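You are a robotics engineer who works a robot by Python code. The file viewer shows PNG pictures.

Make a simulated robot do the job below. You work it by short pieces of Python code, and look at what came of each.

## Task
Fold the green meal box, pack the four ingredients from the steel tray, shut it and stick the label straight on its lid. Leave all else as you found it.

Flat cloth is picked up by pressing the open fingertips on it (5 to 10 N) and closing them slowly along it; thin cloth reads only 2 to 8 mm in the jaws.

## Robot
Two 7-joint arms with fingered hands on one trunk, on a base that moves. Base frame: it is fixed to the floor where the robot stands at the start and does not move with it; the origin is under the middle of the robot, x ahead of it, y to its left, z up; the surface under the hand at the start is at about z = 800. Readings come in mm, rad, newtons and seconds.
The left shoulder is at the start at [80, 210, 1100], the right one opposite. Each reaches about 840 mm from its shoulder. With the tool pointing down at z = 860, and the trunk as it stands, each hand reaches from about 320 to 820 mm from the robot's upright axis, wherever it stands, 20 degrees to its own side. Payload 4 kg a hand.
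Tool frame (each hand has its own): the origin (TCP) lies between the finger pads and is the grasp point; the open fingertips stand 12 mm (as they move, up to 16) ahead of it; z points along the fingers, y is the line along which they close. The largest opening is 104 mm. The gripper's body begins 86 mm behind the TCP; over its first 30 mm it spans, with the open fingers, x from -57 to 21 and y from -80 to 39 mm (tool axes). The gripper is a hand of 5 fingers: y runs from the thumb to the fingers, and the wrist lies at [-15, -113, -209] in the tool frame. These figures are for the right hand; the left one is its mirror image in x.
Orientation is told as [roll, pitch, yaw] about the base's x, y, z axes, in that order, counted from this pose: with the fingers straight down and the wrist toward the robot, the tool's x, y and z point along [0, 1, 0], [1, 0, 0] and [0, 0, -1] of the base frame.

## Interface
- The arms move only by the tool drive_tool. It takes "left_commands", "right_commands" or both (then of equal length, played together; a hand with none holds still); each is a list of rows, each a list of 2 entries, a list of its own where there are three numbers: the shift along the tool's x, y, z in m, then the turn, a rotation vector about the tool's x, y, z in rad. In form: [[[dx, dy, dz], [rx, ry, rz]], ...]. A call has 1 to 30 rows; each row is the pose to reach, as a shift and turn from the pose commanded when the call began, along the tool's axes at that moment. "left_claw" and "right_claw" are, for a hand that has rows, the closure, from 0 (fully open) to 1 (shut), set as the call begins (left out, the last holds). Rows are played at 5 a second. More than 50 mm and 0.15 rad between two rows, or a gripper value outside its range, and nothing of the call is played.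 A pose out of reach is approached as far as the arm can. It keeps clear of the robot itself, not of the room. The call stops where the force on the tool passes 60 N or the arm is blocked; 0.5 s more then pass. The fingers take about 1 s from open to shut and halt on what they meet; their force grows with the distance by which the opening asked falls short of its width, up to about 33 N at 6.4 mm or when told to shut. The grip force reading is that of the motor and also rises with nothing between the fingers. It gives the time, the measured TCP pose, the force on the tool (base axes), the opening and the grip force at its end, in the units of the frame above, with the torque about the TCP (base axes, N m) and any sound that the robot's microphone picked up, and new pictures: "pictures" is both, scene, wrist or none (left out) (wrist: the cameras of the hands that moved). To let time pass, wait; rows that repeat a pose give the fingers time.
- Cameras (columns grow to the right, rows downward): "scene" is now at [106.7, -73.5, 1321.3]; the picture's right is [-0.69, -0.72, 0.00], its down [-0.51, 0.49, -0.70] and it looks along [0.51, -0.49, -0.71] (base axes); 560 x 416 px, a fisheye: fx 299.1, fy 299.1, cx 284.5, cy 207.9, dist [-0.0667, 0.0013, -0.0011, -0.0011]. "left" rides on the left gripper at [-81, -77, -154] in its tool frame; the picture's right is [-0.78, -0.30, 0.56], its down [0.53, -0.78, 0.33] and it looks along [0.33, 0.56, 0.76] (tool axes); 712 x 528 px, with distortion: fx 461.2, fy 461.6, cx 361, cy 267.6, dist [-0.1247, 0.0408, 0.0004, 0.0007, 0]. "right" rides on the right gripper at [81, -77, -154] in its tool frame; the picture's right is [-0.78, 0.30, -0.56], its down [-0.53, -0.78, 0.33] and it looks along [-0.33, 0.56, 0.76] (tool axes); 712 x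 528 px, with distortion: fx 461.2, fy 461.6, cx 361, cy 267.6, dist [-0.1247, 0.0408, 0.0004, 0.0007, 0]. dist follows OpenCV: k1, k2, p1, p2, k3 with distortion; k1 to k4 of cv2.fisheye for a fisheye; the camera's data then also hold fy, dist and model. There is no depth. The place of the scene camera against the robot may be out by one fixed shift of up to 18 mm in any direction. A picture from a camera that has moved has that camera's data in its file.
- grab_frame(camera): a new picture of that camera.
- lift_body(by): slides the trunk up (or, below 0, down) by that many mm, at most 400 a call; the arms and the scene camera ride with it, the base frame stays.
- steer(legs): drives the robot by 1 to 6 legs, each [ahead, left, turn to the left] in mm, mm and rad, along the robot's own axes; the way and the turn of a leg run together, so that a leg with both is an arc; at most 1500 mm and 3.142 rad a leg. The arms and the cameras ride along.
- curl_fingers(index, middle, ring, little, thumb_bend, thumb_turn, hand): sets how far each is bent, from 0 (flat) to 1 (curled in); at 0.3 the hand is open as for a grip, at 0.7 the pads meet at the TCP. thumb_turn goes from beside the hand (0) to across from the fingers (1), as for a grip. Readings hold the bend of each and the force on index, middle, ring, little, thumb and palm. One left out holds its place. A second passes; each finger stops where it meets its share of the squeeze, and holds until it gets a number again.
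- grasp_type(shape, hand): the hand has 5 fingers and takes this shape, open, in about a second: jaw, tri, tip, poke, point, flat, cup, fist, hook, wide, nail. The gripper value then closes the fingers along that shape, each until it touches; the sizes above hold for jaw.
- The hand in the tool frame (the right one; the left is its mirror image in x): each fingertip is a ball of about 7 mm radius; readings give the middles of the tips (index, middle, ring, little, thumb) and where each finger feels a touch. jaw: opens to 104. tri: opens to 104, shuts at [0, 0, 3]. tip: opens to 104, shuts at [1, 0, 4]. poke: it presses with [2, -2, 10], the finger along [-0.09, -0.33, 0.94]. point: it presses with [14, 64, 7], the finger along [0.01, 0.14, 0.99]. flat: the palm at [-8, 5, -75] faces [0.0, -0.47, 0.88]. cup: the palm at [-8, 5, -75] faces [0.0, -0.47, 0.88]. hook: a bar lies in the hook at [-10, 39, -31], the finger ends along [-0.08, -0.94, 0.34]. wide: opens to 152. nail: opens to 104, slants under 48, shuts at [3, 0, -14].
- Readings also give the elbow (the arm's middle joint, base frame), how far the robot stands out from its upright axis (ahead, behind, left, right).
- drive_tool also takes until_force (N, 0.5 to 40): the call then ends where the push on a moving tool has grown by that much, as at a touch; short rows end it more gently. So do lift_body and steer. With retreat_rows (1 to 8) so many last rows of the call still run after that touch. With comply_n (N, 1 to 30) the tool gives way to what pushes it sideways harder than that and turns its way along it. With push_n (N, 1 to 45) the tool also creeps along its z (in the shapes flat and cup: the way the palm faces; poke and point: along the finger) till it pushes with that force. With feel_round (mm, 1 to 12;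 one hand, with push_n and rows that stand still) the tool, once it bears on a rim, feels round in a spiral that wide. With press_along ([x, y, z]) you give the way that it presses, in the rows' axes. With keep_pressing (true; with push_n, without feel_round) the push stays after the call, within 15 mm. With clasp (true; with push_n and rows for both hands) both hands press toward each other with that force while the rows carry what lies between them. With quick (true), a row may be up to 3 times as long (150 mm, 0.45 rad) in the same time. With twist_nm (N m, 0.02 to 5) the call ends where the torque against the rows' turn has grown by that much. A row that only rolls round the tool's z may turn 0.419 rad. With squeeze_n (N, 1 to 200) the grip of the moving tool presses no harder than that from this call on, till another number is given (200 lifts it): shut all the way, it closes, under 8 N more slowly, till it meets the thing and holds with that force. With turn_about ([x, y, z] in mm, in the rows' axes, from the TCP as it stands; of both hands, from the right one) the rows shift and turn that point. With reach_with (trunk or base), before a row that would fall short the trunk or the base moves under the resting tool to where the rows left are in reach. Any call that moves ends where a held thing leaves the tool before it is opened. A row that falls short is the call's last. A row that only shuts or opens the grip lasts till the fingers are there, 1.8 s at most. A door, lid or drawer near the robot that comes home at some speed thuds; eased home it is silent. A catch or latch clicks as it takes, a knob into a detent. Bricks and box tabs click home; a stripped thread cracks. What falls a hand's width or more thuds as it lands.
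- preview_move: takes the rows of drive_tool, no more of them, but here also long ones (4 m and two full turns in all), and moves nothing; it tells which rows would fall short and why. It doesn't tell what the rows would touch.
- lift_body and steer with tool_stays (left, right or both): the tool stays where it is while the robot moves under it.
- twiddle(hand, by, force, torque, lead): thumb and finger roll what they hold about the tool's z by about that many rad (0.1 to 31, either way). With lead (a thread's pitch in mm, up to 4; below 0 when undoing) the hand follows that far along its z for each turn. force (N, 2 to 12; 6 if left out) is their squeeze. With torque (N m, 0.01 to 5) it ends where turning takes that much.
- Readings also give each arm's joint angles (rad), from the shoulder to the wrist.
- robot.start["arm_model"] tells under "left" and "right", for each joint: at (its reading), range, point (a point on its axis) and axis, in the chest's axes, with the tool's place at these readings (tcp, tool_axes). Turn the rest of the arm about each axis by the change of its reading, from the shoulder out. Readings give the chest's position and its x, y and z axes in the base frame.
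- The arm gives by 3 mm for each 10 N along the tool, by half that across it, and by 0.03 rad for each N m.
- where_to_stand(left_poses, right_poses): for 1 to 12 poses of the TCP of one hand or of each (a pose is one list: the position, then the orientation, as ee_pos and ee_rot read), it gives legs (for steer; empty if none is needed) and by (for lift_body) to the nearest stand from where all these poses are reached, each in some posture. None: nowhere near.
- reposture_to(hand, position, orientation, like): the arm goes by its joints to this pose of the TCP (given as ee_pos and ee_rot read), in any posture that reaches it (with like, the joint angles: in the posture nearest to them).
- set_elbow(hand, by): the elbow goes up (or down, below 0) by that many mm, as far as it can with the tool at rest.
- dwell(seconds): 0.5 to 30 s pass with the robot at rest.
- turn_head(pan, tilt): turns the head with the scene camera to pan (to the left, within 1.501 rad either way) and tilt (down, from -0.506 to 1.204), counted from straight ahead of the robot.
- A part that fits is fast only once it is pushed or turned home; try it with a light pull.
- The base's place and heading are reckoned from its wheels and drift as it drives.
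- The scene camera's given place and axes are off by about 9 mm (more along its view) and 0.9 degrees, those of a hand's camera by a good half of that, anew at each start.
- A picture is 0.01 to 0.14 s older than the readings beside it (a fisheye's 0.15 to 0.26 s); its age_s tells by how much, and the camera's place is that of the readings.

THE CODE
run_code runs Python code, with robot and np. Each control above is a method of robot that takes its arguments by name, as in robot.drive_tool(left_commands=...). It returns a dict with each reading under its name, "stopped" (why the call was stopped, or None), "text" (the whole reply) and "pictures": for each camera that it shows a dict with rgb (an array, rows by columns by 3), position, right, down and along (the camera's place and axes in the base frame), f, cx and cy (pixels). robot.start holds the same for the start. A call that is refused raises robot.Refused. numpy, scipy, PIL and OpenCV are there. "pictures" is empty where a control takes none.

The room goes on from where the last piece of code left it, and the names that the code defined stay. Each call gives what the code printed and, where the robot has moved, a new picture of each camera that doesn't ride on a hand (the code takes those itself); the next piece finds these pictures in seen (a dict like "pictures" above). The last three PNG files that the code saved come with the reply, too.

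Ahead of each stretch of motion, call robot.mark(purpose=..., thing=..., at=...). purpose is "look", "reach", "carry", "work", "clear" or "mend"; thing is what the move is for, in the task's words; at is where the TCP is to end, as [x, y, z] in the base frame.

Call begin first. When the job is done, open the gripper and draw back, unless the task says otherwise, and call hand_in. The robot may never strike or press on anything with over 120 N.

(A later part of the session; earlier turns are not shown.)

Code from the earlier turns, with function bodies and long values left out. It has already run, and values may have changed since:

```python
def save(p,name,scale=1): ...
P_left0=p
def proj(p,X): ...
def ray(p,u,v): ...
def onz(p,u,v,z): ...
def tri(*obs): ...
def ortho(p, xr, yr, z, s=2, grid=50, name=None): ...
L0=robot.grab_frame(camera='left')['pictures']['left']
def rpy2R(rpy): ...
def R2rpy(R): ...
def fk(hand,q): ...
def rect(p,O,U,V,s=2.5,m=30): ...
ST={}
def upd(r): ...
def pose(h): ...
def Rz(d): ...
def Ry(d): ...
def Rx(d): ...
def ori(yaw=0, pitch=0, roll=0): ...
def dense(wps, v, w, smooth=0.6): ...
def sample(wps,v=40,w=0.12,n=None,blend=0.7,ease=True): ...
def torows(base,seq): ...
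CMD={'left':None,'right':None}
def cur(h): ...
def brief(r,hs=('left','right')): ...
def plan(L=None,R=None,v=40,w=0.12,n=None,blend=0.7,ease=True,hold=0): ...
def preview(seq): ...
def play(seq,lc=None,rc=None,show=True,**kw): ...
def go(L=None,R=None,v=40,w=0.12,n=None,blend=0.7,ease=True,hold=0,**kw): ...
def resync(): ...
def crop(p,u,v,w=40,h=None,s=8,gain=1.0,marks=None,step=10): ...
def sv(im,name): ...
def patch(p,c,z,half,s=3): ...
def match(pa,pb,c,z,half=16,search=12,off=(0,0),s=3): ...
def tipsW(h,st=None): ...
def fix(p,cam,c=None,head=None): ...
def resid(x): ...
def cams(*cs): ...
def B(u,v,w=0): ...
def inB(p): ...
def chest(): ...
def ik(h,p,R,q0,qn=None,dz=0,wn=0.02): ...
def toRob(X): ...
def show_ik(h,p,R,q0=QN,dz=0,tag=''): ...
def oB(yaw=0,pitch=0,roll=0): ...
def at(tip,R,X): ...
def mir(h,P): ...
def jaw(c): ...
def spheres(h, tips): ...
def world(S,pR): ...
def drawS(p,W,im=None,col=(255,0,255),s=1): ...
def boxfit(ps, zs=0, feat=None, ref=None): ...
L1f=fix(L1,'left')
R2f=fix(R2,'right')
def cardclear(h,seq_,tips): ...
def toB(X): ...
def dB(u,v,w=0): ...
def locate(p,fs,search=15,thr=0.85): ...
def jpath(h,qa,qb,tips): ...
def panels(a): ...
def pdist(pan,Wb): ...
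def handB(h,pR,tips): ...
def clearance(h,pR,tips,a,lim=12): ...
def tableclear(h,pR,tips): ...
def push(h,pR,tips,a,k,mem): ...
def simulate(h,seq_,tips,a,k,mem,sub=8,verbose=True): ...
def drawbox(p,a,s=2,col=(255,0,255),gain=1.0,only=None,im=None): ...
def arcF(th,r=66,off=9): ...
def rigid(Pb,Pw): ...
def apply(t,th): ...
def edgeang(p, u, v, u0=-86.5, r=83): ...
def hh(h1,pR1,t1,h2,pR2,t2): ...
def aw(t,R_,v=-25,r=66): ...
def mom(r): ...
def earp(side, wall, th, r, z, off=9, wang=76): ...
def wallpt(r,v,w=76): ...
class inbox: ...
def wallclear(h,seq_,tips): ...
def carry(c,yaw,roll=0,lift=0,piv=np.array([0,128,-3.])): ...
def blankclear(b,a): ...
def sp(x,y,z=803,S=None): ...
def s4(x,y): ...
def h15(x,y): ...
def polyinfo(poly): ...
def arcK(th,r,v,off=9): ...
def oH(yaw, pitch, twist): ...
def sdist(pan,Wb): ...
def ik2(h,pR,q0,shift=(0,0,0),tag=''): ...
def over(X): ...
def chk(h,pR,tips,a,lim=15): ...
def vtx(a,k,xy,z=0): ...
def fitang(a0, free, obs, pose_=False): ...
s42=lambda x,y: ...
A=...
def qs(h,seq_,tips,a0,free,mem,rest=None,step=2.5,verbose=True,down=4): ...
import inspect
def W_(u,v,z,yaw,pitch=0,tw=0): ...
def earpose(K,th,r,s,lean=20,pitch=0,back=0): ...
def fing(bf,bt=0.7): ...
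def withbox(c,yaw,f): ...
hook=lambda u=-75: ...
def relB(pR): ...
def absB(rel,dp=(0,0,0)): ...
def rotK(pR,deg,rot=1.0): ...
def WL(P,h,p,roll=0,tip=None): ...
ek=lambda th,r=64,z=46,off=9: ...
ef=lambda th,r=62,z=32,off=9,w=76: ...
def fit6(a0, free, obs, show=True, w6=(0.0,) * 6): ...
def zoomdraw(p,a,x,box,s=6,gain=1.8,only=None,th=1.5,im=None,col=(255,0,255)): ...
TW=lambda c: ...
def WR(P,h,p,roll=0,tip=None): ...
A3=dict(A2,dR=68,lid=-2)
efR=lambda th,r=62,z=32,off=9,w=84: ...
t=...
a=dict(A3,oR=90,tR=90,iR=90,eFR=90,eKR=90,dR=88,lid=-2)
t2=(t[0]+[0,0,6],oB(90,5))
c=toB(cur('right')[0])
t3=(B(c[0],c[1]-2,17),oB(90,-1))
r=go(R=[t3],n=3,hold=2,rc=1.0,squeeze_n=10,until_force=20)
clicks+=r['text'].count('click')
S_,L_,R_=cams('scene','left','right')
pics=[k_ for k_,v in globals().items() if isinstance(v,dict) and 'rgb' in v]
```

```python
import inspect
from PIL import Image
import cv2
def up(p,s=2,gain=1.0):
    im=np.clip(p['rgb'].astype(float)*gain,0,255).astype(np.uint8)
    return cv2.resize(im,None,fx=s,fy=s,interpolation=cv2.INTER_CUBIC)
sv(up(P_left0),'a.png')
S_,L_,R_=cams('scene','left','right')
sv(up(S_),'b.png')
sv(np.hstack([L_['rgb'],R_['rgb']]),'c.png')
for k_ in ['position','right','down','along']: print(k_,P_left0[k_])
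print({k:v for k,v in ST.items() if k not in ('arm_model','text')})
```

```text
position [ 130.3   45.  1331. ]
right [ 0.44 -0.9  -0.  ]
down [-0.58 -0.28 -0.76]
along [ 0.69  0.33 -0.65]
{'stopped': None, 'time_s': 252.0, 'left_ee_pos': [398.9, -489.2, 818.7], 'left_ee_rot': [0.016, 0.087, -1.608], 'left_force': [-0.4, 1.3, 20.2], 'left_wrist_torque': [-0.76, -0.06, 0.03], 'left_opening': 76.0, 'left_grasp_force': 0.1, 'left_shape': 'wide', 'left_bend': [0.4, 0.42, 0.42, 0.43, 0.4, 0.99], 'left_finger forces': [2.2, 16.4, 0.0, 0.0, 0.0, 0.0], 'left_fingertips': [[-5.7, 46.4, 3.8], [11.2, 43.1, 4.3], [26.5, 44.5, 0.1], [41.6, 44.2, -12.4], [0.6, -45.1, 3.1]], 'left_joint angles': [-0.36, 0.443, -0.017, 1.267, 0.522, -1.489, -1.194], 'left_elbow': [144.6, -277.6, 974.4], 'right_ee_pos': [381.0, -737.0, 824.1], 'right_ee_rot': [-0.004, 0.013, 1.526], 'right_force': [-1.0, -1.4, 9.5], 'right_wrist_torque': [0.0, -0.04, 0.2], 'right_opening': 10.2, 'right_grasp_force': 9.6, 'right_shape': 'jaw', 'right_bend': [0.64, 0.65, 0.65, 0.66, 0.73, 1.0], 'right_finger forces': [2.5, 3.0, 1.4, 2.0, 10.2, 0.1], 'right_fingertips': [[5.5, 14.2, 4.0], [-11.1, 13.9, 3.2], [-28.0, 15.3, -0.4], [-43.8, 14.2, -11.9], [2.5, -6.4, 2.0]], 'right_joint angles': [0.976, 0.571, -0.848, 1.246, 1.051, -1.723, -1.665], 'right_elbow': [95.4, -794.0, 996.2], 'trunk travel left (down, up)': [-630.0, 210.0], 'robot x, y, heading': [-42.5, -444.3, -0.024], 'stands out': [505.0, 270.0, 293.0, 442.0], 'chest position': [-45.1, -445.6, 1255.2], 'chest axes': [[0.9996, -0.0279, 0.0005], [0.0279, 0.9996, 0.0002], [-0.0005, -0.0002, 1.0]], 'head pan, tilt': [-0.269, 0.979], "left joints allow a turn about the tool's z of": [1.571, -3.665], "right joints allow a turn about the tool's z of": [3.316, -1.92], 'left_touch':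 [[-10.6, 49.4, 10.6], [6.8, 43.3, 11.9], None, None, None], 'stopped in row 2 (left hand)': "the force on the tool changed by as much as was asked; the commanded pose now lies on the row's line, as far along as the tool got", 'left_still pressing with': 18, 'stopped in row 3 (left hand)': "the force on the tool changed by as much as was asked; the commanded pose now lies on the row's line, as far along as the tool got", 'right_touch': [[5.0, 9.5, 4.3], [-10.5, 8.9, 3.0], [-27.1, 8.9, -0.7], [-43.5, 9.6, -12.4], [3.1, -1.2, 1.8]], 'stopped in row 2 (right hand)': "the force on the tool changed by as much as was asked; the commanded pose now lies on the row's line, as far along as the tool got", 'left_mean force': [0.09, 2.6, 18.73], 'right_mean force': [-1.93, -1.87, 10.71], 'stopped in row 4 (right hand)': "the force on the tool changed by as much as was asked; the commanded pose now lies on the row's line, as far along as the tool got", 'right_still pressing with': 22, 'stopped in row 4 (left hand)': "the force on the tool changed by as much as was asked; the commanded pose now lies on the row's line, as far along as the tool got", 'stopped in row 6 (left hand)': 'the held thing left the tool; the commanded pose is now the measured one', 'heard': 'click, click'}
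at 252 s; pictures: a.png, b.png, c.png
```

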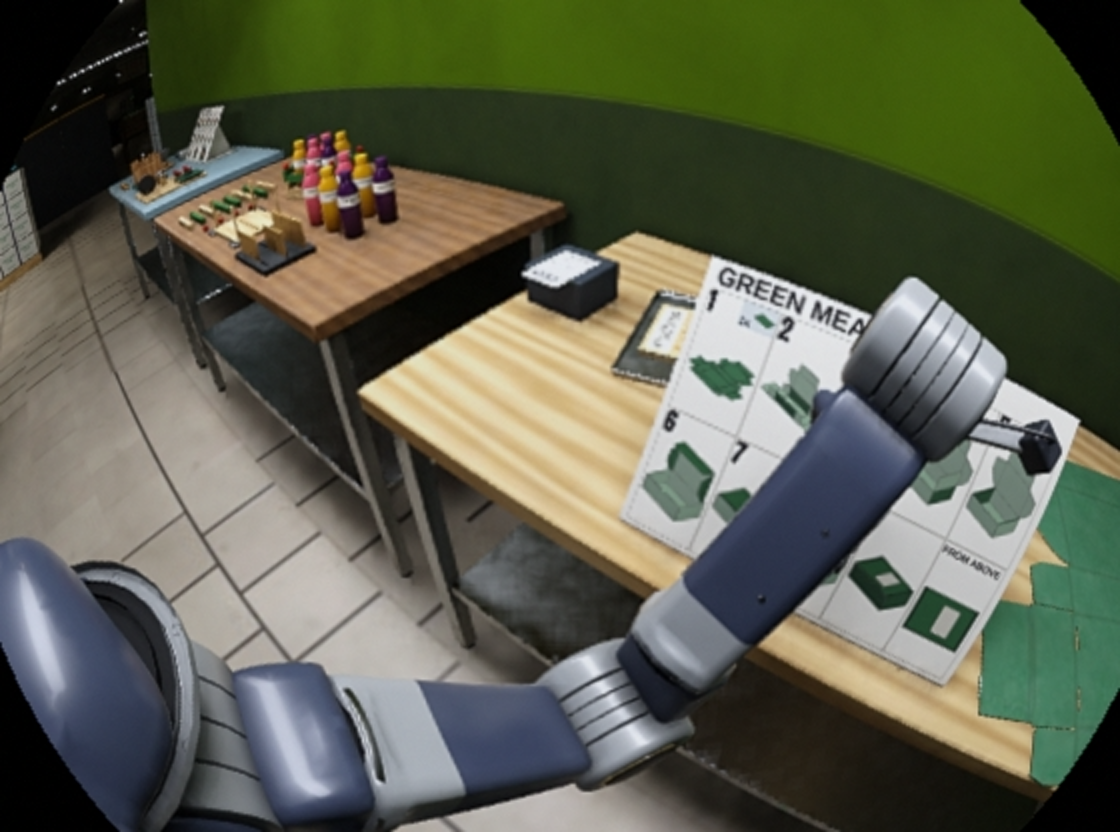

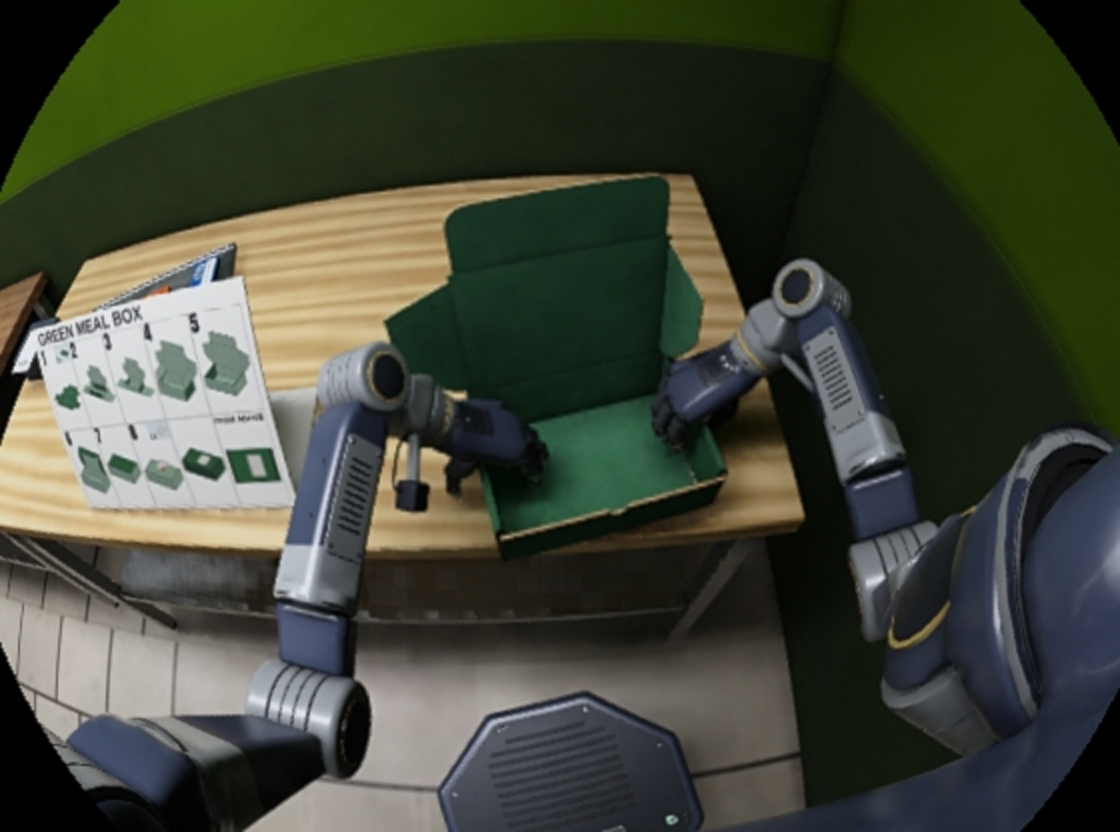

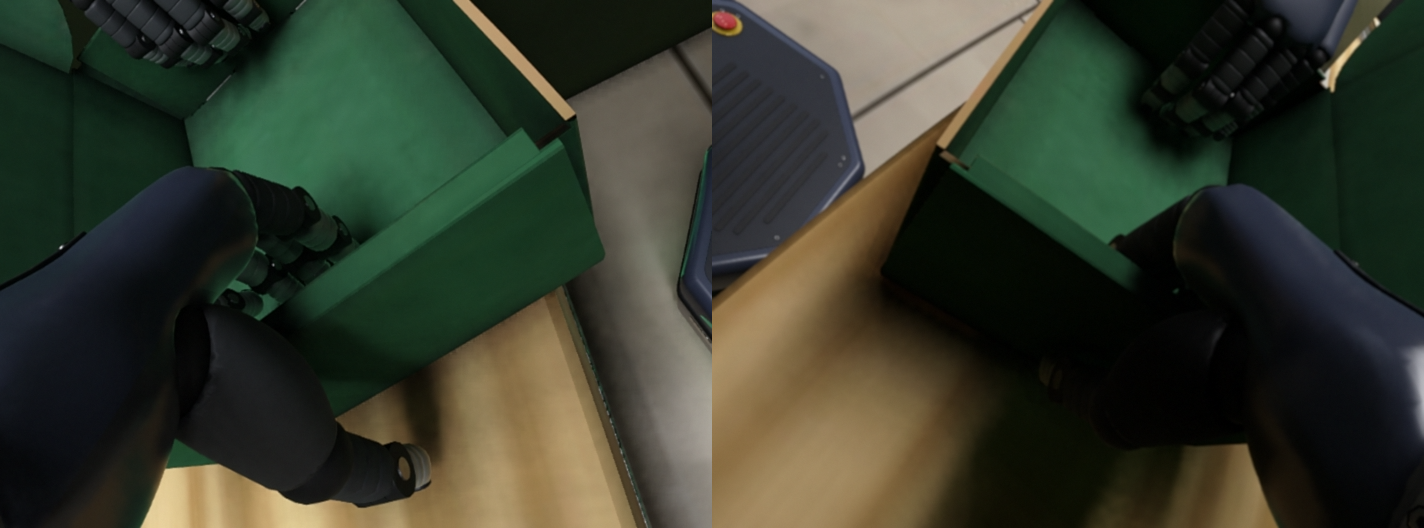

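```python
sv(up(L0,2),'a.png'); sv(up(L1f,2),'b.png'); sv(up(R2f,2),'c.png')
for n in ['L0','L1f','R2f','S0']:
    p=globals()[n]; print(n,p['position'],p['along'])
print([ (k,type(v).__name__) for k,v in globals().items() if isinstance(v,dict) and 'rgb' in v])
```

```text
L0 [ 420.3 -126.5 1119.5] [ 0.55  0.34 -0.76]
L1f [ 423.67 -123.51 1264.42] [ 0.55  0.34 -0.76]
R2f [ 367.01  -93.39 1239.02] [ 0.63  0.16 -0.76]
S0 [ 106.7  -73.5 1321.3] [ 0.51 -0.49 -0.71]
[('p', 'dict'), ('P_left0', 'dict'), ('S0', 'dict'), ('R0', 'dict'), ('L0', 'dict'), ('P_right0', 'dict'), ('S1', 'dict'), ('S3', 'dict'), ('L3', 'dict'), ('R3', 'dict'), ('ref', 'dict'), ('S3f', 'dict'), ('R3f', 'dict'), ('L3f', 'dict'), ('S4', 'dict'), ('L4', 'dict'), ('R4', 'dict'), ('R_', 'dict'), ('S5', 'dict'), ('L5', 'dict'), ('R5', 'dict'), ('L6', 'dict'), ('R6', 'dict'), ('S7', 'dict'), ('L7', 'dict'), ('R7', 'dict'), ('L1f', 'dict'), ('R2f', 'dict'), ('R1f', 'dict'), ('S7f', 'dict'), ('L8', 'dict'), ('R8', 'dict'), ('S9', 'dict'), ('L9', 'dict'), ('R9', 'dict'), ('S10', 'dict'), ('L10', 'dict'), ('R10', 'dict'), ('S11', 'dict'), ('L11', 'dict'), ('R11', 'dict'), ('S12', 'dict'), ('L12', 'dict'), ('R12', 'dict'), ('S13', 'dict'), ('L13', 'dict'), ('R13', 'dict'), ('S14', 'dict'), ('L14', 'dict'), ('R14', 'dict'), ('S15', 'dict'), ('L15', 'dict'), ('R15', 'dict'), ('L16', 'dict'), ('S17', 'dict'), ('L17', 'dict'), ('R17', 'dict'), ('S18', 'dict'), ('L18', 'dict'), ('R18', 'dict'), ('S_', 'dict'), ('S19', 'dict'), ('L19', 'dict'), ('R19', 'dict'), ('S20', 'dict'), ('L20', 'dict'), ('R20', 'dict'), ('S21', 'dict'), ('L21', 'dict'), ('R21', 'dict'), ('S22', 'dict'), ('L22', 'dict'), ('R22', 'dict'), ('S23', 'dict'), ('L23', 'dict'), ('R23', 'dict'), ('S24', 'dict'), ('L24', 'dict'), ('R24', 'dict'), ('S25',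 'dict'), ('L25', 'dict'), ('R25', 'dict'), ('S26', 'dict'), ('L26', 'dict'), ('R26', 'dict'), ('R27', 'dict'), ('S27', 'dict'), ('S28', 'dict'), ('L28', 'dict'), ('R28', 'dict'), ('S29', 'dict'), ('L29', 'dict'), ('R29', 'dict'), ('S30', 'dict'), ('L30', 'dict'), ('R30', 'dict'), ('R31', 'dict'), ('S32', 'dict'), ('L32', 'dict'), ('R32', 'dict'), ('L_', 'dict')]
at 252 s; pictures: a.png, b.png, c.png
```

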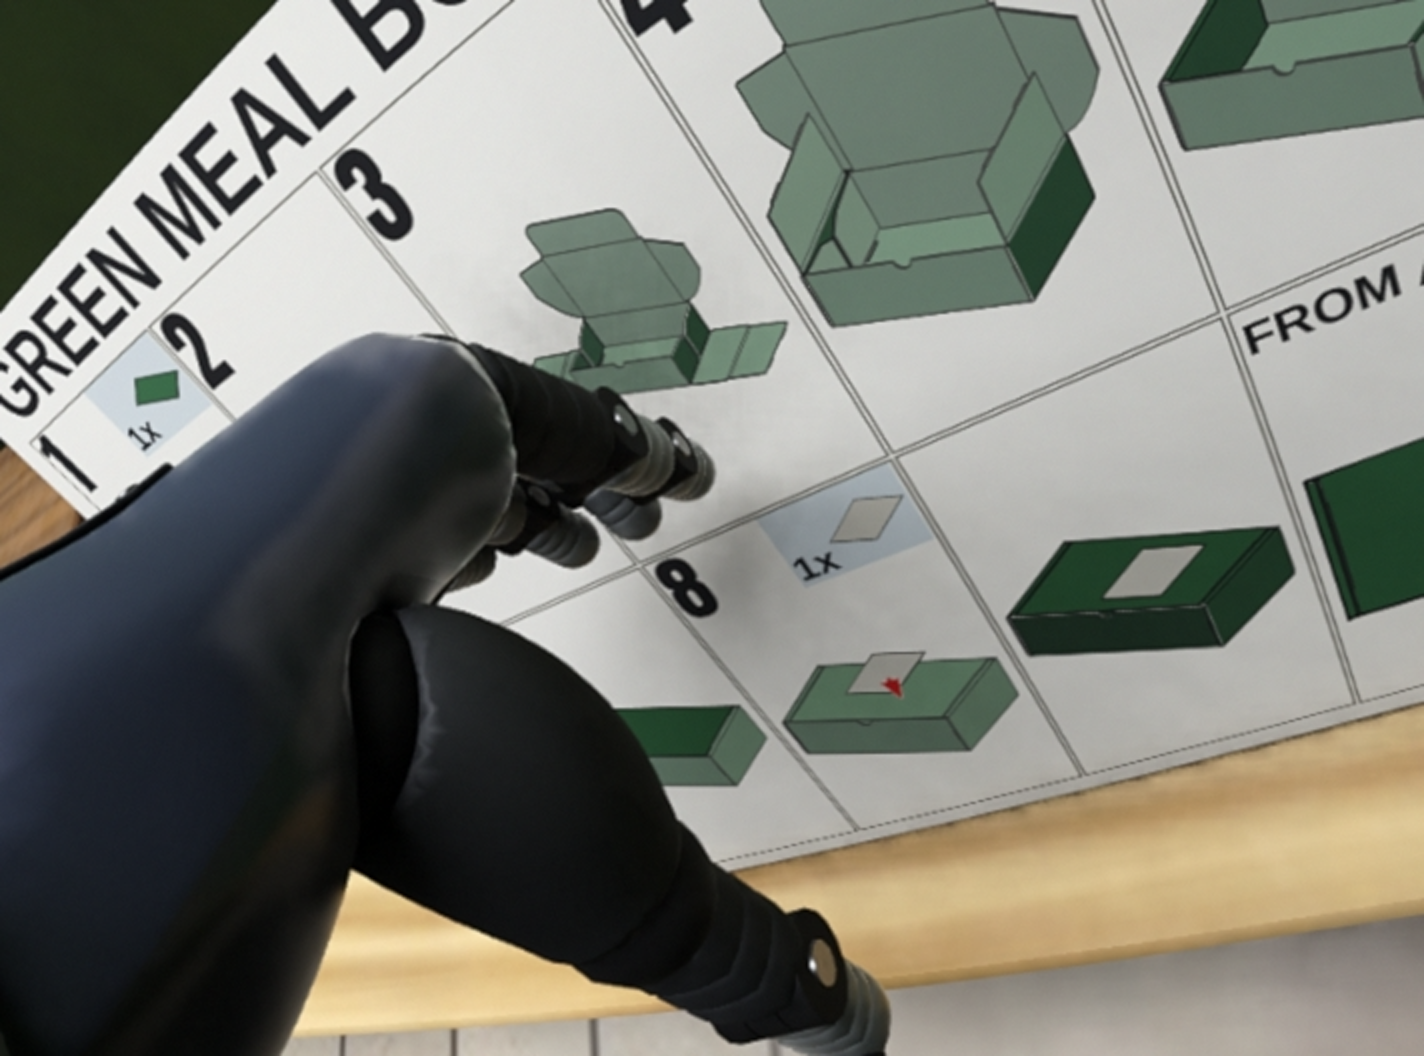

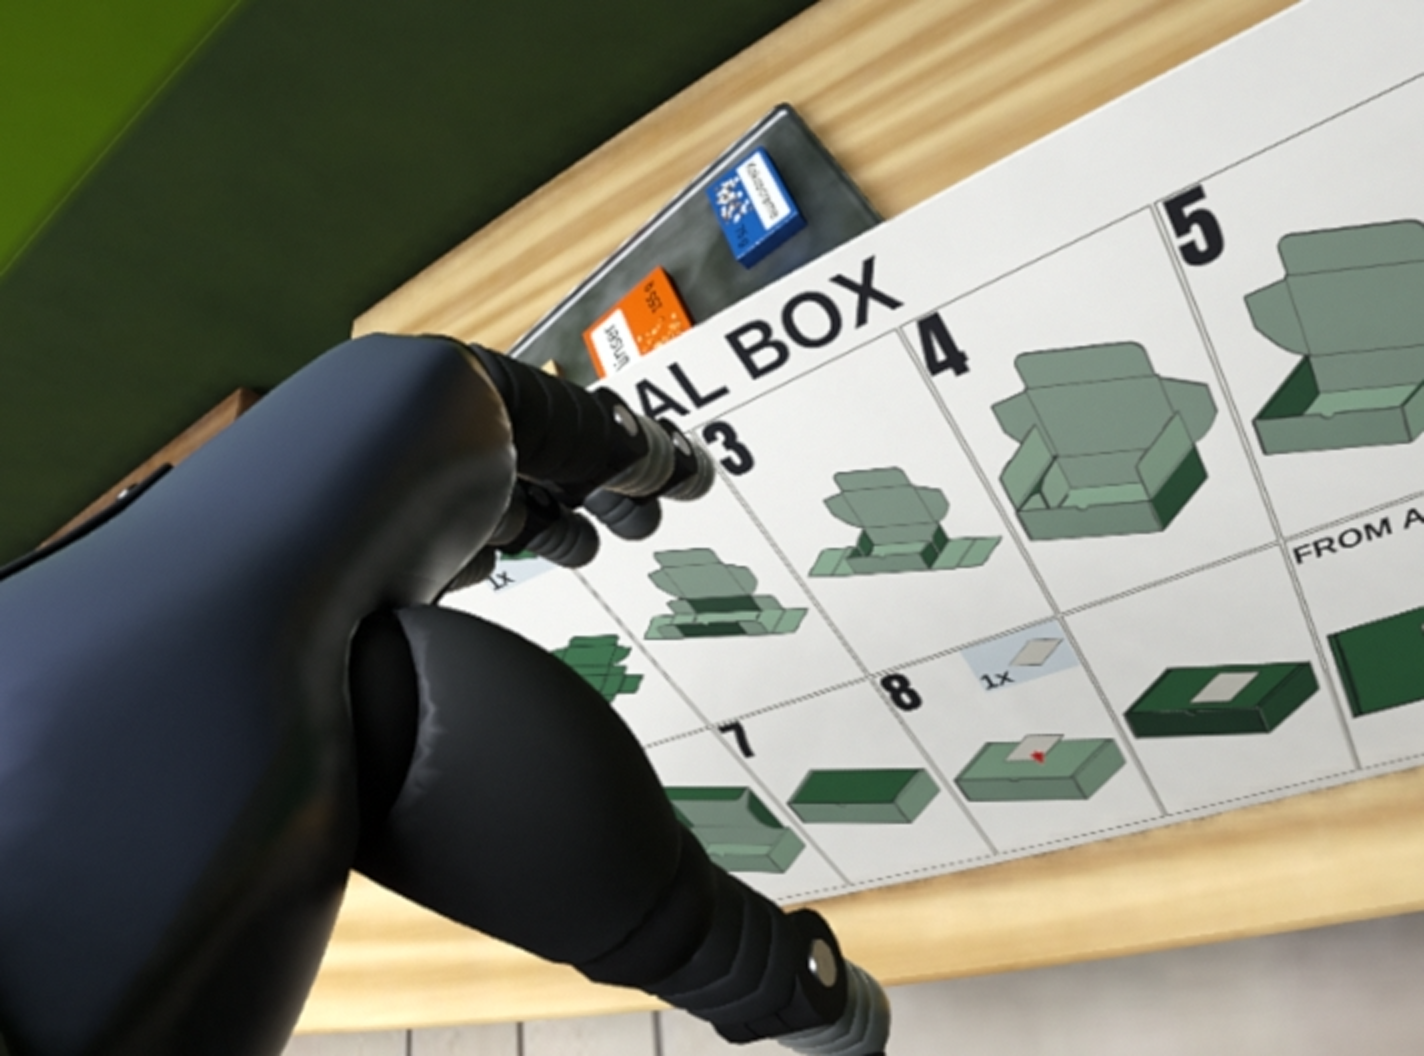

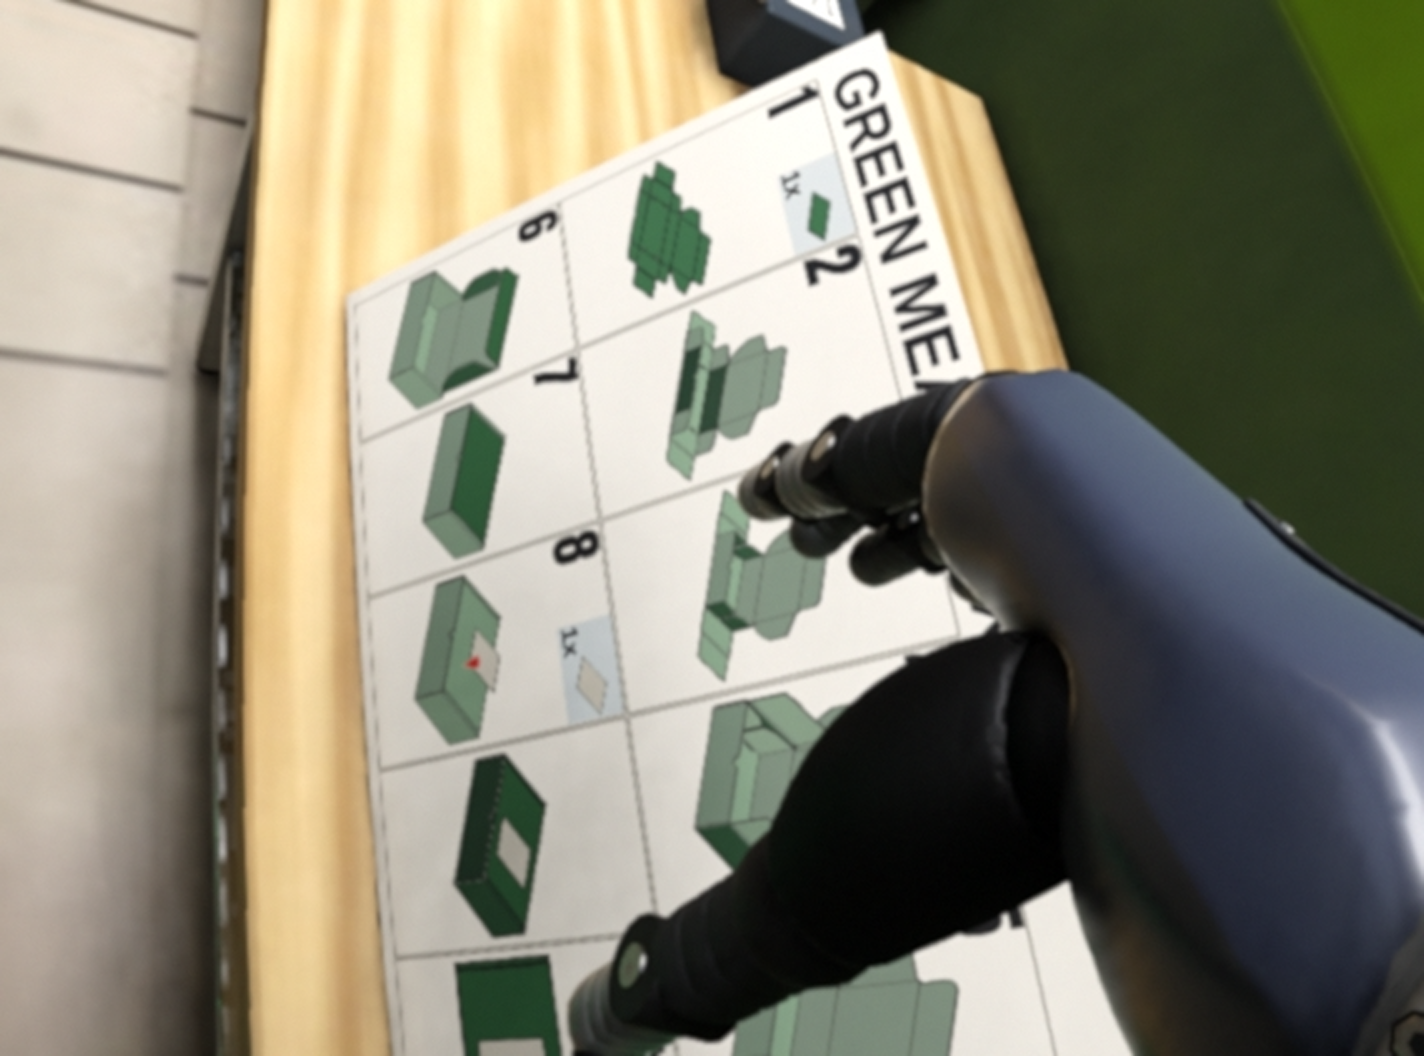

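```python
S_,=cams('scene')
print(S_['position'],S_['along'])
for nm,p,pts in [('L1f',L1f,[('tray far right',785/2,103/2,815),('tray far edge',520/2,350/2,815),('tray right edge',880/2,218/2,815),('blue a',762/2,148/2,825),('blue b',707/2,187/2,825),('blue c',738/2,255/2,825),('blue d',800/2,215/2,825),('or a',660/2,268/2,825),('or b',583/2,333/2,825),('or c',690/2,325/2,825)]),
                 ('P_left0',P_left0,[('tray FL',612/2,372/2,815),('tray BL',660/2,292/2,815),('tray front',668/2,386/2,815),('tray back',697/2,297/2,815),('disp bottom near',580/2,318/2,800),('disp bottom left',528/2,300/2,800),('disp bottom right',615/2,298/2,800),('table NL',360/2,390/2,800),('table FL',638/2,233/2,800),('other table near',320/2,325/2,800),('other table far',566/2,204/2,800)])]:
    for n,u,v,z in pts: print(nm,n,onz(p,u,v,z).round(0))
sv(crop(P_left0,305,150,55,45,s=10,gain=1.1),'a.png')
sv(crop(S_,70,160,65,50,s=9,gain=1.1),'b.png')
```

```text
[  65.59 -478.56 1445.48] [ 0.53 -0.17 -0.83]
L1f tray far right [1063. -101.  815.]
L1f tray far edge [1040.  199.  815.]
L1f tray right edge [ 894. -110.  815.]
L1f blue a [1023.  -68.  825.]
L1f blue b [1029.  -16.  825.]
L1f blue c [943. -14. 825.]
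L1f blue d [935. -67. 825.]
L1f or a [989.  46. 825.]
L1f or b [988. 128. 825.]
L1f or c [916.  41. 825.]
P_left0 tray FL [797. 299. 815.]
P_left0 tray BL [1070.  315.  815.]
P_left0 tray front [802. 213. 815.]
P_left0 tray back [1085.  248.  815.]
P_left0 disp bottom near [941. 417. 800.]
P_left0 disp bottom left [959. 530. 800.]
P_left0 disp bottom right [1035.  390.  800.]
P_left0 table NL [613. 636. 800.]
P_left0 table FL [1355.  462.  800.]
P_left0 other table near [731. 853. 800.]
P_left0 other table far [1461.  699.  800.]
at 252 s; pictures: a.png, b.png
```

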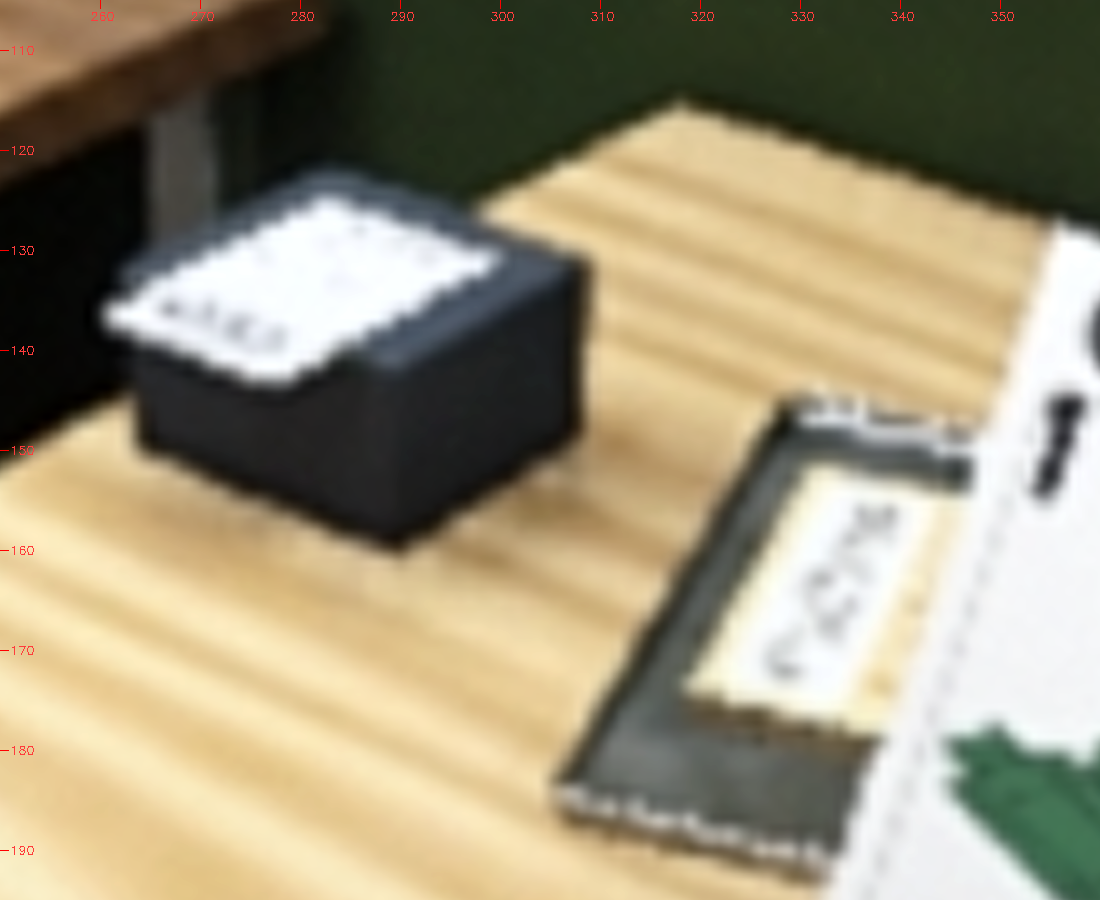

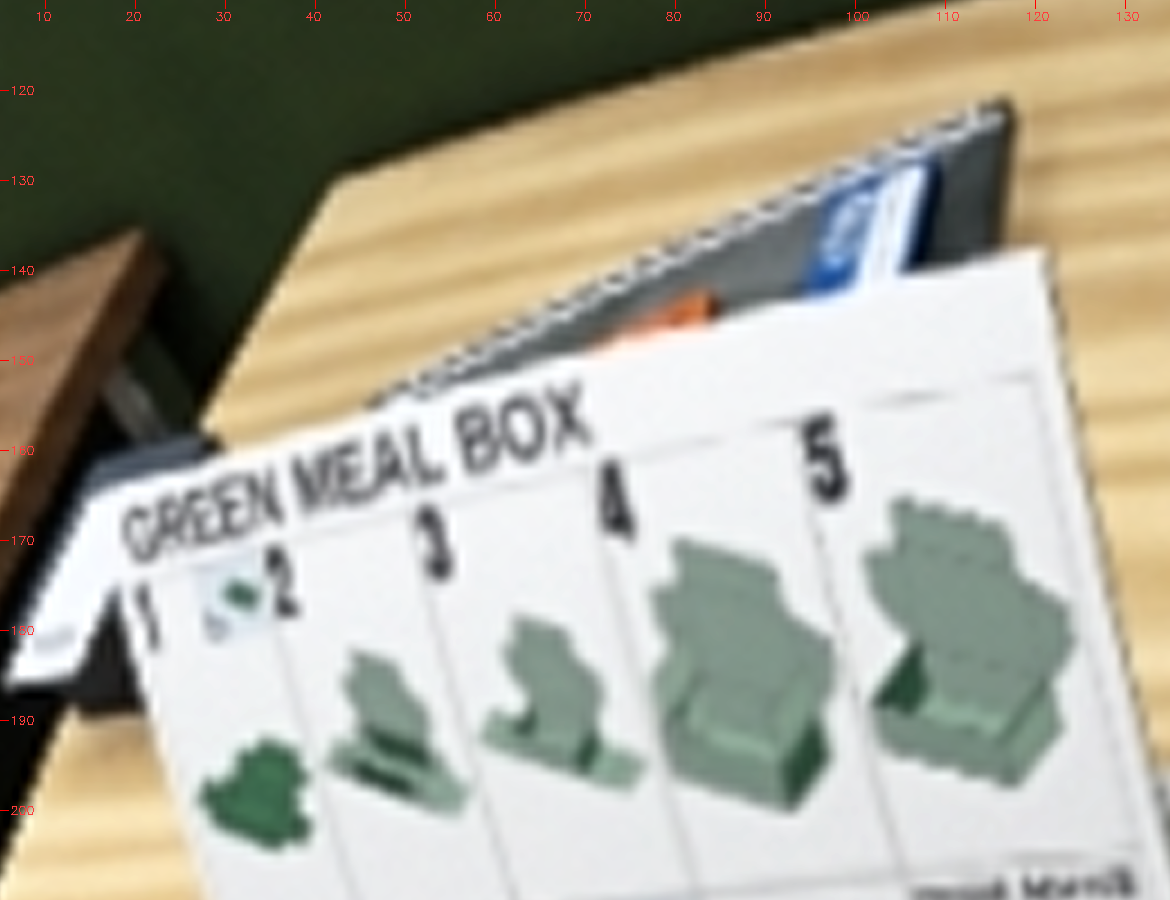

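```python
am=robot.start['arm_model']
import json
print(json.dumps(am['right'])[:2500])
for n,u,v in [('y FL',318.5,174),('y BL',331,151.5),('y F edge',338,179),('y B edge',347,154)]:
    print(n,onz(P_left0,u,v,825).round(0))
# dispenser height
for z in (860,870,880,890):
    print(z,[onz(P_left0,u,v,z).round(0) for u,v in [(289.5,141),(309,131),(283,122),(262,132)]])
print([onz(P_left0,u,v,800).round(0) for u,v in [(289.5,160),(308,148),(264,149.5)]])
print([onz(P_left0,u,v,872).round(0) for u,v in [(260,136.5),(278,143.5),(300,130.5),(283,124.5)]])
r_=fk('right',ST['right_joint angles']); print(type(r_),[np.shape(x) for x in r_]); print(r_)
print(spheres('right',jaw(0)))
```

```text
{"at": [1.46625, 0.8135, -0.39479, 1.8689, 0.99693, -2.01289, -0.40125], "range": [[-1.8675, 1.8675], [-1.15192, 2.16421], [-2.56563, 2.56563], [0.03491, 2.56563], [-2.86234, 2.86234], [-2.00713, 2.00713], [-3.00197, 3.00197]], "point": [[77.7, -208.0, 70.6], [77.8, -208.1, 0.6], [84.7, -273.2, -61.1], [92.0, -413.5, -218.5], [126.8, -429.8, -128.3], [209.4, -501.4, 44.0], [251.7, -501.5, -11.8]], "axis": [[0.002, -0.0017, -1.0], [-0.9945, -0.1044, -0.0018], [0.0773, -0.7239, -0.6856], [-0.891, -0.3587, 0.2783], [0.405, -0.3508, 0.8444], [-0.3114, -0.9212, -0.2333], [0.6038, -0.0022, -0.7971]], "slides": [false, false, false, false, false, false, false], "tcp": [323.4, -487.0, -165.0], "tool_axes": [[0.0001, 1.0, -0.0027], [1.0, -0.0001, 0.0025], [0.0025, -0.0027, -1.0]]}
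y FL [860. 283. 825.]
y BL [1014.  294.  825.]
y F edge [861. 220. 825.]
y B edge [1024.  238.  825.]
860 [array([959., 428., 860.]), array([1064.,  398.,  860.]), array([1097.,  520.,  860.]), array([982., 549., 860.])]
870 [array([941., 420., 870.]), array([1045.,  391.,  870.]), array([1076.,  510.,  870.]), array([964., 539., 870.])]
880 [array([923., 412., 880.]), array([1025.,  383.,  880.]), array([1056.,  500.,  880.]), array([946., 528., 880.])]
890 [array([906., 403., 890.]), array([1005.,  376.,  890.]), array([1035.,  490.,  890.]), array([928., 517., 890.])]
[array([934., 416., 800.]), array([1043.,  391.,  800.]), array([962., 532., 800.])]
[array([926., 525., 872.]), array([905., 444., 872.]), array([1030.,  420.,  872.]), array([1051.,  498.,  872.])]
<class 'tuple'> [(3,), (3, 3), (7, 3), (7, 3)]
(array([ 433.05, -277.34, -429.41]), array([[-1.  ,  0.02,  0.01],
       [ 0.02,  1.  , -0.01],
       [-0.01, -0.01, -1.  ]]), array([[  77.7 , -208.  ,   70.6 ],
       [  77.8 , -208.12,    0.6 ],
       [ 105.14, -248.52,  -74.98],
       [ 150.53, -342.05, -258.57],
       [ 244.84, -351.12, -233.37],
       [ 444.95, -388.15, -218.55],
       [ 445.97, -346.76, -275.02]]), array([[ 0.  , -0.  , -1.  ],
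       [-0.83, -0.56, -0.  ],
       [ 0.3 , -0.45, -0.84],
       [-0.2 , -0.89,  0.41],
       [ 0.98, -0.18,  0.07],
       [-0.1 , -0.8 , -0.59],
       [ 0.01,  0.59, -0.81]]))
(array([[   7.  ,   20.  ,  -59.  ,    9.5 ],
       [   6.93,   26.46,  -56.88,    9.32],
       [   6.86,   32.36,  -54.41,    9.14],
       [   6.79,   37.69,  -51.58,    8.96],
       [   6.71,   42.45,  -48.4 ,    8.79],
       [   6.64,   46.65,  -44.86,    8.61],
       [   6.57,   50.28,  -40.96,    8.43],
       [   6.5 ,   53.35,  -36.71,    8.25],
       [   6.43,   55.85,  -32.11,    8.07],
       [   6.36,   57.79,  -27.14,    7.89],
       [   6.29,   59.16,  -21.83,    7.71],
       [   6.21,   59.97,  -16.15,    7.54],
       [   6.14,   60.21,  -10.12,    7.36],
       [   6.07,   59.89,   -3.74,    7.18],
       [   6.  ,   59.  ,    3.  ,    7.  ],
       [ -11.  ,   23.  ,  -58.  ,    9.5 ],
       [ -11.  ,   30.66,  -56.53,    9.32],
       [ -11.  ,   37.54,  -54.6 ,    9.14],
       [ -11.  ,   43.63,  -52.22,    8.96],
       [ -11.  ,   48.95,  -49.38,    8.79],
       [ -11.  ,   53.48,  -46.09,    8.61],
       [ -11.  ,   57.22,  -42.34,    8.43],
       [ -11.  ,   60.19,  -38.14,    8.25],
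       [ -11.  ,   62.37,  -33.48,    8.07],
       [ -11.  ,   63.76,  -28.37,    7.89],
       [ -11.  ,   64.38,  -22.81,    7.71],
       [ -11.  ,   64.21,  -16.79,    7.54],
       [ -11.  ,   63.25,  -10.31,    7.36],
       [ -11.  ,   61.52,   -3.38,    7.18],
       [ -11.  ,   59.  ,    4.  ,    7.  ],
       [ -29.  ,   20.  ,  -57.  ,    9.5 ],
       [ -28.93,   26.76,  -55.67,    9.32],
       [ -28.86,   32.92,  -53.91,    9.14],
       [ -28.79,   38.48,  -51.74,    8.96],
       [ -28.71,   43.43,  -49.14,    8.79],
       [ -28.64,   47.79,  -46.12,    8.61],
       [ -28.57,   51.55,  -42.68,    8.43],
       [ -28.5 ,   54.71,  -38.82,    8.25],
       [ -28.43,   57.26,  -34.54,    8.07],
       [ -28.36,   59.22,  -29.83,    7.89],
       [ -28.29,   60.58,  -24.71,    7.71],
       [ -28.21,   61.33,  -19.16,    7.54],
       [ -28.14,   61.49,  -13.2 ,    7.36],
       [ -28.07,   61.04,   -6.81,    7.18],
       [ -28.  ,   60.  ,    0.  ,    7.  ],
       [ -46.  ,   12.  ,  -63.  ,    9.5 ],
       [ -45.79,   17.23,  -61.92,    9.32],
       [ -45.57,   22.15,  -60.52,    9.14],
       [ -45.36,   26.76,  -58.8 ,    8.96],
       [ -45.14,   31.06,  -56.77,    8.79],
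       [ -44.93,   35.04,  -54.42,    8.61],
       [ -44.71,   38.72,  -51.75,    8.43],
       [ -44.5 ,   42.09,  -48.77,    8.25],
       [ -44.29,   45.15,  -45.46,    8.07],
       [ -44.07,   47.9 ,  -41.85,    7.89],
       [ -43.86,   50.34,  -37.91,    7.71],
       [ -43.64,   52.47,  -33.66,    7.54],
       [ -43.43,   54.29,  -29.09,    7.36],
       [ -43.21,   55.8 ,  -24.2 ,    7.18],
       [ -43.  ,   57.  ,  -19.  ,    7.  ],
       [   8.  ,  -36.  ,  -88.  ,   17.  ],
       [   8.33,  -42.06,  -82.73,   16.8 ],
       [   8.52,  -47.44,  -77.28,   16.59],
       [   8.58,  -52.16,  -71.65,   16.39],
       [   8.49,  -56.22,  -65.85,   16.18],
       [   8.27,  -59.6 ,  -59.86,   15.79],
       [   7.9 ,  -62.32,  -53.7 ,   13.64],
       [   7.4 ,  -64.36,  -47.36,   11.5 ],
       [   6.76,  -65.75,  -40.85,    9.88],
       [   5.98,  -66.46,  -34.15,    9.48],
       [   5.06,  -66.5 ,  -27.28,    9.09],
       [   4.  ,  -65.88,  -20.22,    8.69],
       [   2.81,  -64.59,  -12.99,    8.29],
       [   1.47,  -62.63,   -5.59,    7.9 ],
       [   0.  ,  -60.  ,    2.  ,    7.5 ],
       [ -44.  ,   11.2 ,  -66.6 ,   14.  ],
       [ -44.  ,   -4.64,  -76.68,   14.  ],
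       [ -44.  ,  -20.48,  -86.76,   14.  ],
       [ -44.  ,  -36.32,  -96.84,   14.  ],
       [ -28.  ,   11.2 ,  -66.6 ,   14.  ],
       [ -28.  ,   -4.64,  -76.68,   14.  ],
       [ -28.  ,  -20.48,  -86.76,   14.  ],
       [ -28.  ,  -36.32,  -96.84,   14.  ],
       [ -12.  ,   11.2 ,  -66.6 ,   14.  ],
       [ -12.  ,   -4.64,  -76.68,   14.  ],
       [ -12.  ,  -20.48,  -86.76,   14.  ],
       [ -12.  ,  -36.32,  -96.84,   14.  ],
       [   8.  ,   11.2 ,  -66.6 ,   14.  ],
       [   8.  ,   -4.64,  -76.68,   14.  ],
       [   8.  ,  -20.48,  -86.76,   14.  ],
       [   8.  ,  -36.32,  -96.84,   14.  ],
       [ -15.  ,  -43.  , -115.  ,   30.  ],
       [ -15.  ,  -61.  , -139.  ,   35.  ],
       [ -15.  ,  -79.  , -163.  ,   40.  ],
       [ -15.  , -100.  , -191.  ,   50.  ],
       [ -15.  , -115.  , -211.  ,   50.  ],
       [  85.  ,  -84.  , -163.  ,   28.  ]]), ['I0.0', 'I0.1', 'I0.1', 'I0.2', 'I0.3', 'I0.4', 'I0.4', 'I0.5', 'I0.6', 'I0.6', 'I0.7', 'I0.8', 'I0.9', 'I0.9', 'I1.0', 'M0.0', 'M0.1', 'M0.1', 'M0.2', 'M0.3', 'M0.4', 'M0.4', 'M0.5', 'M0.6', 'M0.6', 'M0.7', 'M0.8', 'M0.9', 'M0.9', 'M1.0', 'R0.0', 'R0.1', 'R0.1', 'R0.2', 'R0.3', 'R0.4', 'R0.4', 'R0.5', 'R0.6', 'R0.6', 'R0.7', 'R0.8', 'R0.9', 'R0.9', 'R1.0', 'L0.0', 'L0.1', 'L0.1', 'L0.2', 'L0.3', 'L0.4', 'L0.4', 'L0.5', 'L0.6', 'L0.6', 'L0.7', 'L0.8', 'L0.9', 'L0.9', 'L1.0', 'T0.0', 'T0.1', 'T0.1', 'T0.2', 'T0.3', 'T0.4', 'T0.4', 'T0.5', 'T0.6', 'T0.6', 'T0.7', 'T0.8', 'T0.9', 'T0.9', 'T1.0', 'palm', 'palm', 'palm', 'palm', 'palm', 'palm', 'palm', 'palm', 'palm', 'palm', 'palm', 'palm', 'palm', 'palm', 'palm', 'palm', 'wrist', 'wrist', 'wrist', 'wrist', 'wrist', 'cam'])
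at 252 s; pictures: none, as the robot has not moved
```

```python
from scipy.optimize import least_squares
TH_=np.radians(-13.6); Tn=np.array([np.cos(TH_),np.sin(TH_),0]); Tt=np.array([-np.sin(TH_),np.cos(TH_),0]); To=np.array([449.3,0,0])
def T(a,b,z=0): return To+a*Tn+b*Tt+np.array([0,0,z])
def toT(X):
    d=np.asarray(X,float)[...,:3]-To; return np.stack([d@Tn,d@Tt,d[...,2]],-1)
def rz(d):
    c,s=np.cos(np.radians(d)),np.sin(np.radians(d)); return np.array([[c,-s,0],[s,c,0],[0,0,1.]])
from scipy.spatial.transform import Rotation as Ro
RNG={h:np.array(am[h]['range']) for h in ('left','right')}
def ikb(h,p,R,base,q0,qn=None,wn=0.02):
    # base=(x,y,heading deg,chest z)
    Rb=rz(base[2]); c=np.array([base[0],base[1],base[3]])
    pl=Rb.T@(np.asarray(p)-c); Rl=Rb.T@R
    qn=np.array(q0 if qn is None else qn)
    def f(q):
        pp,RR,_,_=fk(h,q)
        return np.r_[(pp-pl)/10,Ro.from_matrix(RR@Rl.T).as_rotvec()*20,wn*(q-qn)*10]
    lo,hi=RNG[h][:,0]+0.03,RNG[h][:,1]-0.03
    s=least_squares(f,np.clip(q0,lo+1e-3,hi-1e-3),bounds=(lo,hi))
    pp,RR,P,_=fk(h,s.x)
    return s.x,np.linalg.norm(pp-pl),np.degrees(np.linalg.norm(Ro.from_matrix(RR@Rl.T).as_rotvec())),(P@Rb.T+c)
q=np.array(ST['right_joint angles'])
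for q4 in (0.035,0.3,0.6,1.0,1.5,2.0,2.5):
    qq=q.copy(); qq[3]=q4; pp,RR,P,_=fk('right',qq); w=pp+RR@np.array([-15,-113,-209])
    print(q4,np.linalg.norm(w-P[1]).round(0),np.linalg.norm(P[3]-P[1]).round(0),np.linalg.norm(w-P[3]).round(0),(RR.T@(P[5]-pp)).round(0),(RR.T@(P[6]-pp)).round(0))
for n,X in dict(blue=(983,-41,0),orange=(950,85,0),yellow=(940,245,0),trayFL=(797,299,0),trayBL=(1070,315,0),trayBR=(1063,-101,0),labFL=(926,525,0),labFR=(905,444,0),dispFR=(937,418,0),dispFL=(962,535,0),tabNL=(613,636,0),other=(731,853,0)).items(): print(n,toT(X).round(0))
print(ori(0,0,0),ori(0,20,0))
```

```text
0.035 599.0 301.0 301.0 [ -15. -114. -209.] [ -15.  -71. -153.]
0.3 587.0 301.0 301.0 [ -15. -114. -209.] [ -15.  -71. -153.]
0.6 561.0 301.0 301.0 [ -15. -114. -209.] [ -15.  -71. -153.]
1.0 507.0 301.0 301.0 [ -15. -114. -209.] [ -15.  -71. -153.]
1.5 412.0 301.0 301.0 [ -15. -114. -209.] [ -15.  -71. -153.]
2.0 291.0 301.0 301.0 [ -15. -114. -209.] [ -15.  -71. -153.]
2.5 151.0 301.0 301.0 [ -15. -114. -209.] [ -15.  -71. -153.]
blue [528.  86.   0.]
orange [467. 200.   0.]
yellow [419. 354.   0.]
trayFL [268. 372.   0.]
trayBL [529. 452.   0.]
trayBR [620.  46.   0.]
labFL [340. 622.   0.]
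labFR [339. 539.   0.]
dispFR [376. 521.   0.]
dispFL [373. 641.   0.]
tabNL [ 10. 657.   0.]
other [ 73. 895.   0.]
[[ 0.  1.  0.]
 [ 1.  0.  0.]
 [ 0.  0. -1.]] [[ 0.    0.94  0.34]
 [ 1.    0.    0.  ]
 [ 0.    0.34 -0.94]]
at 252 s; pictures: none, as the robot has not moved
```

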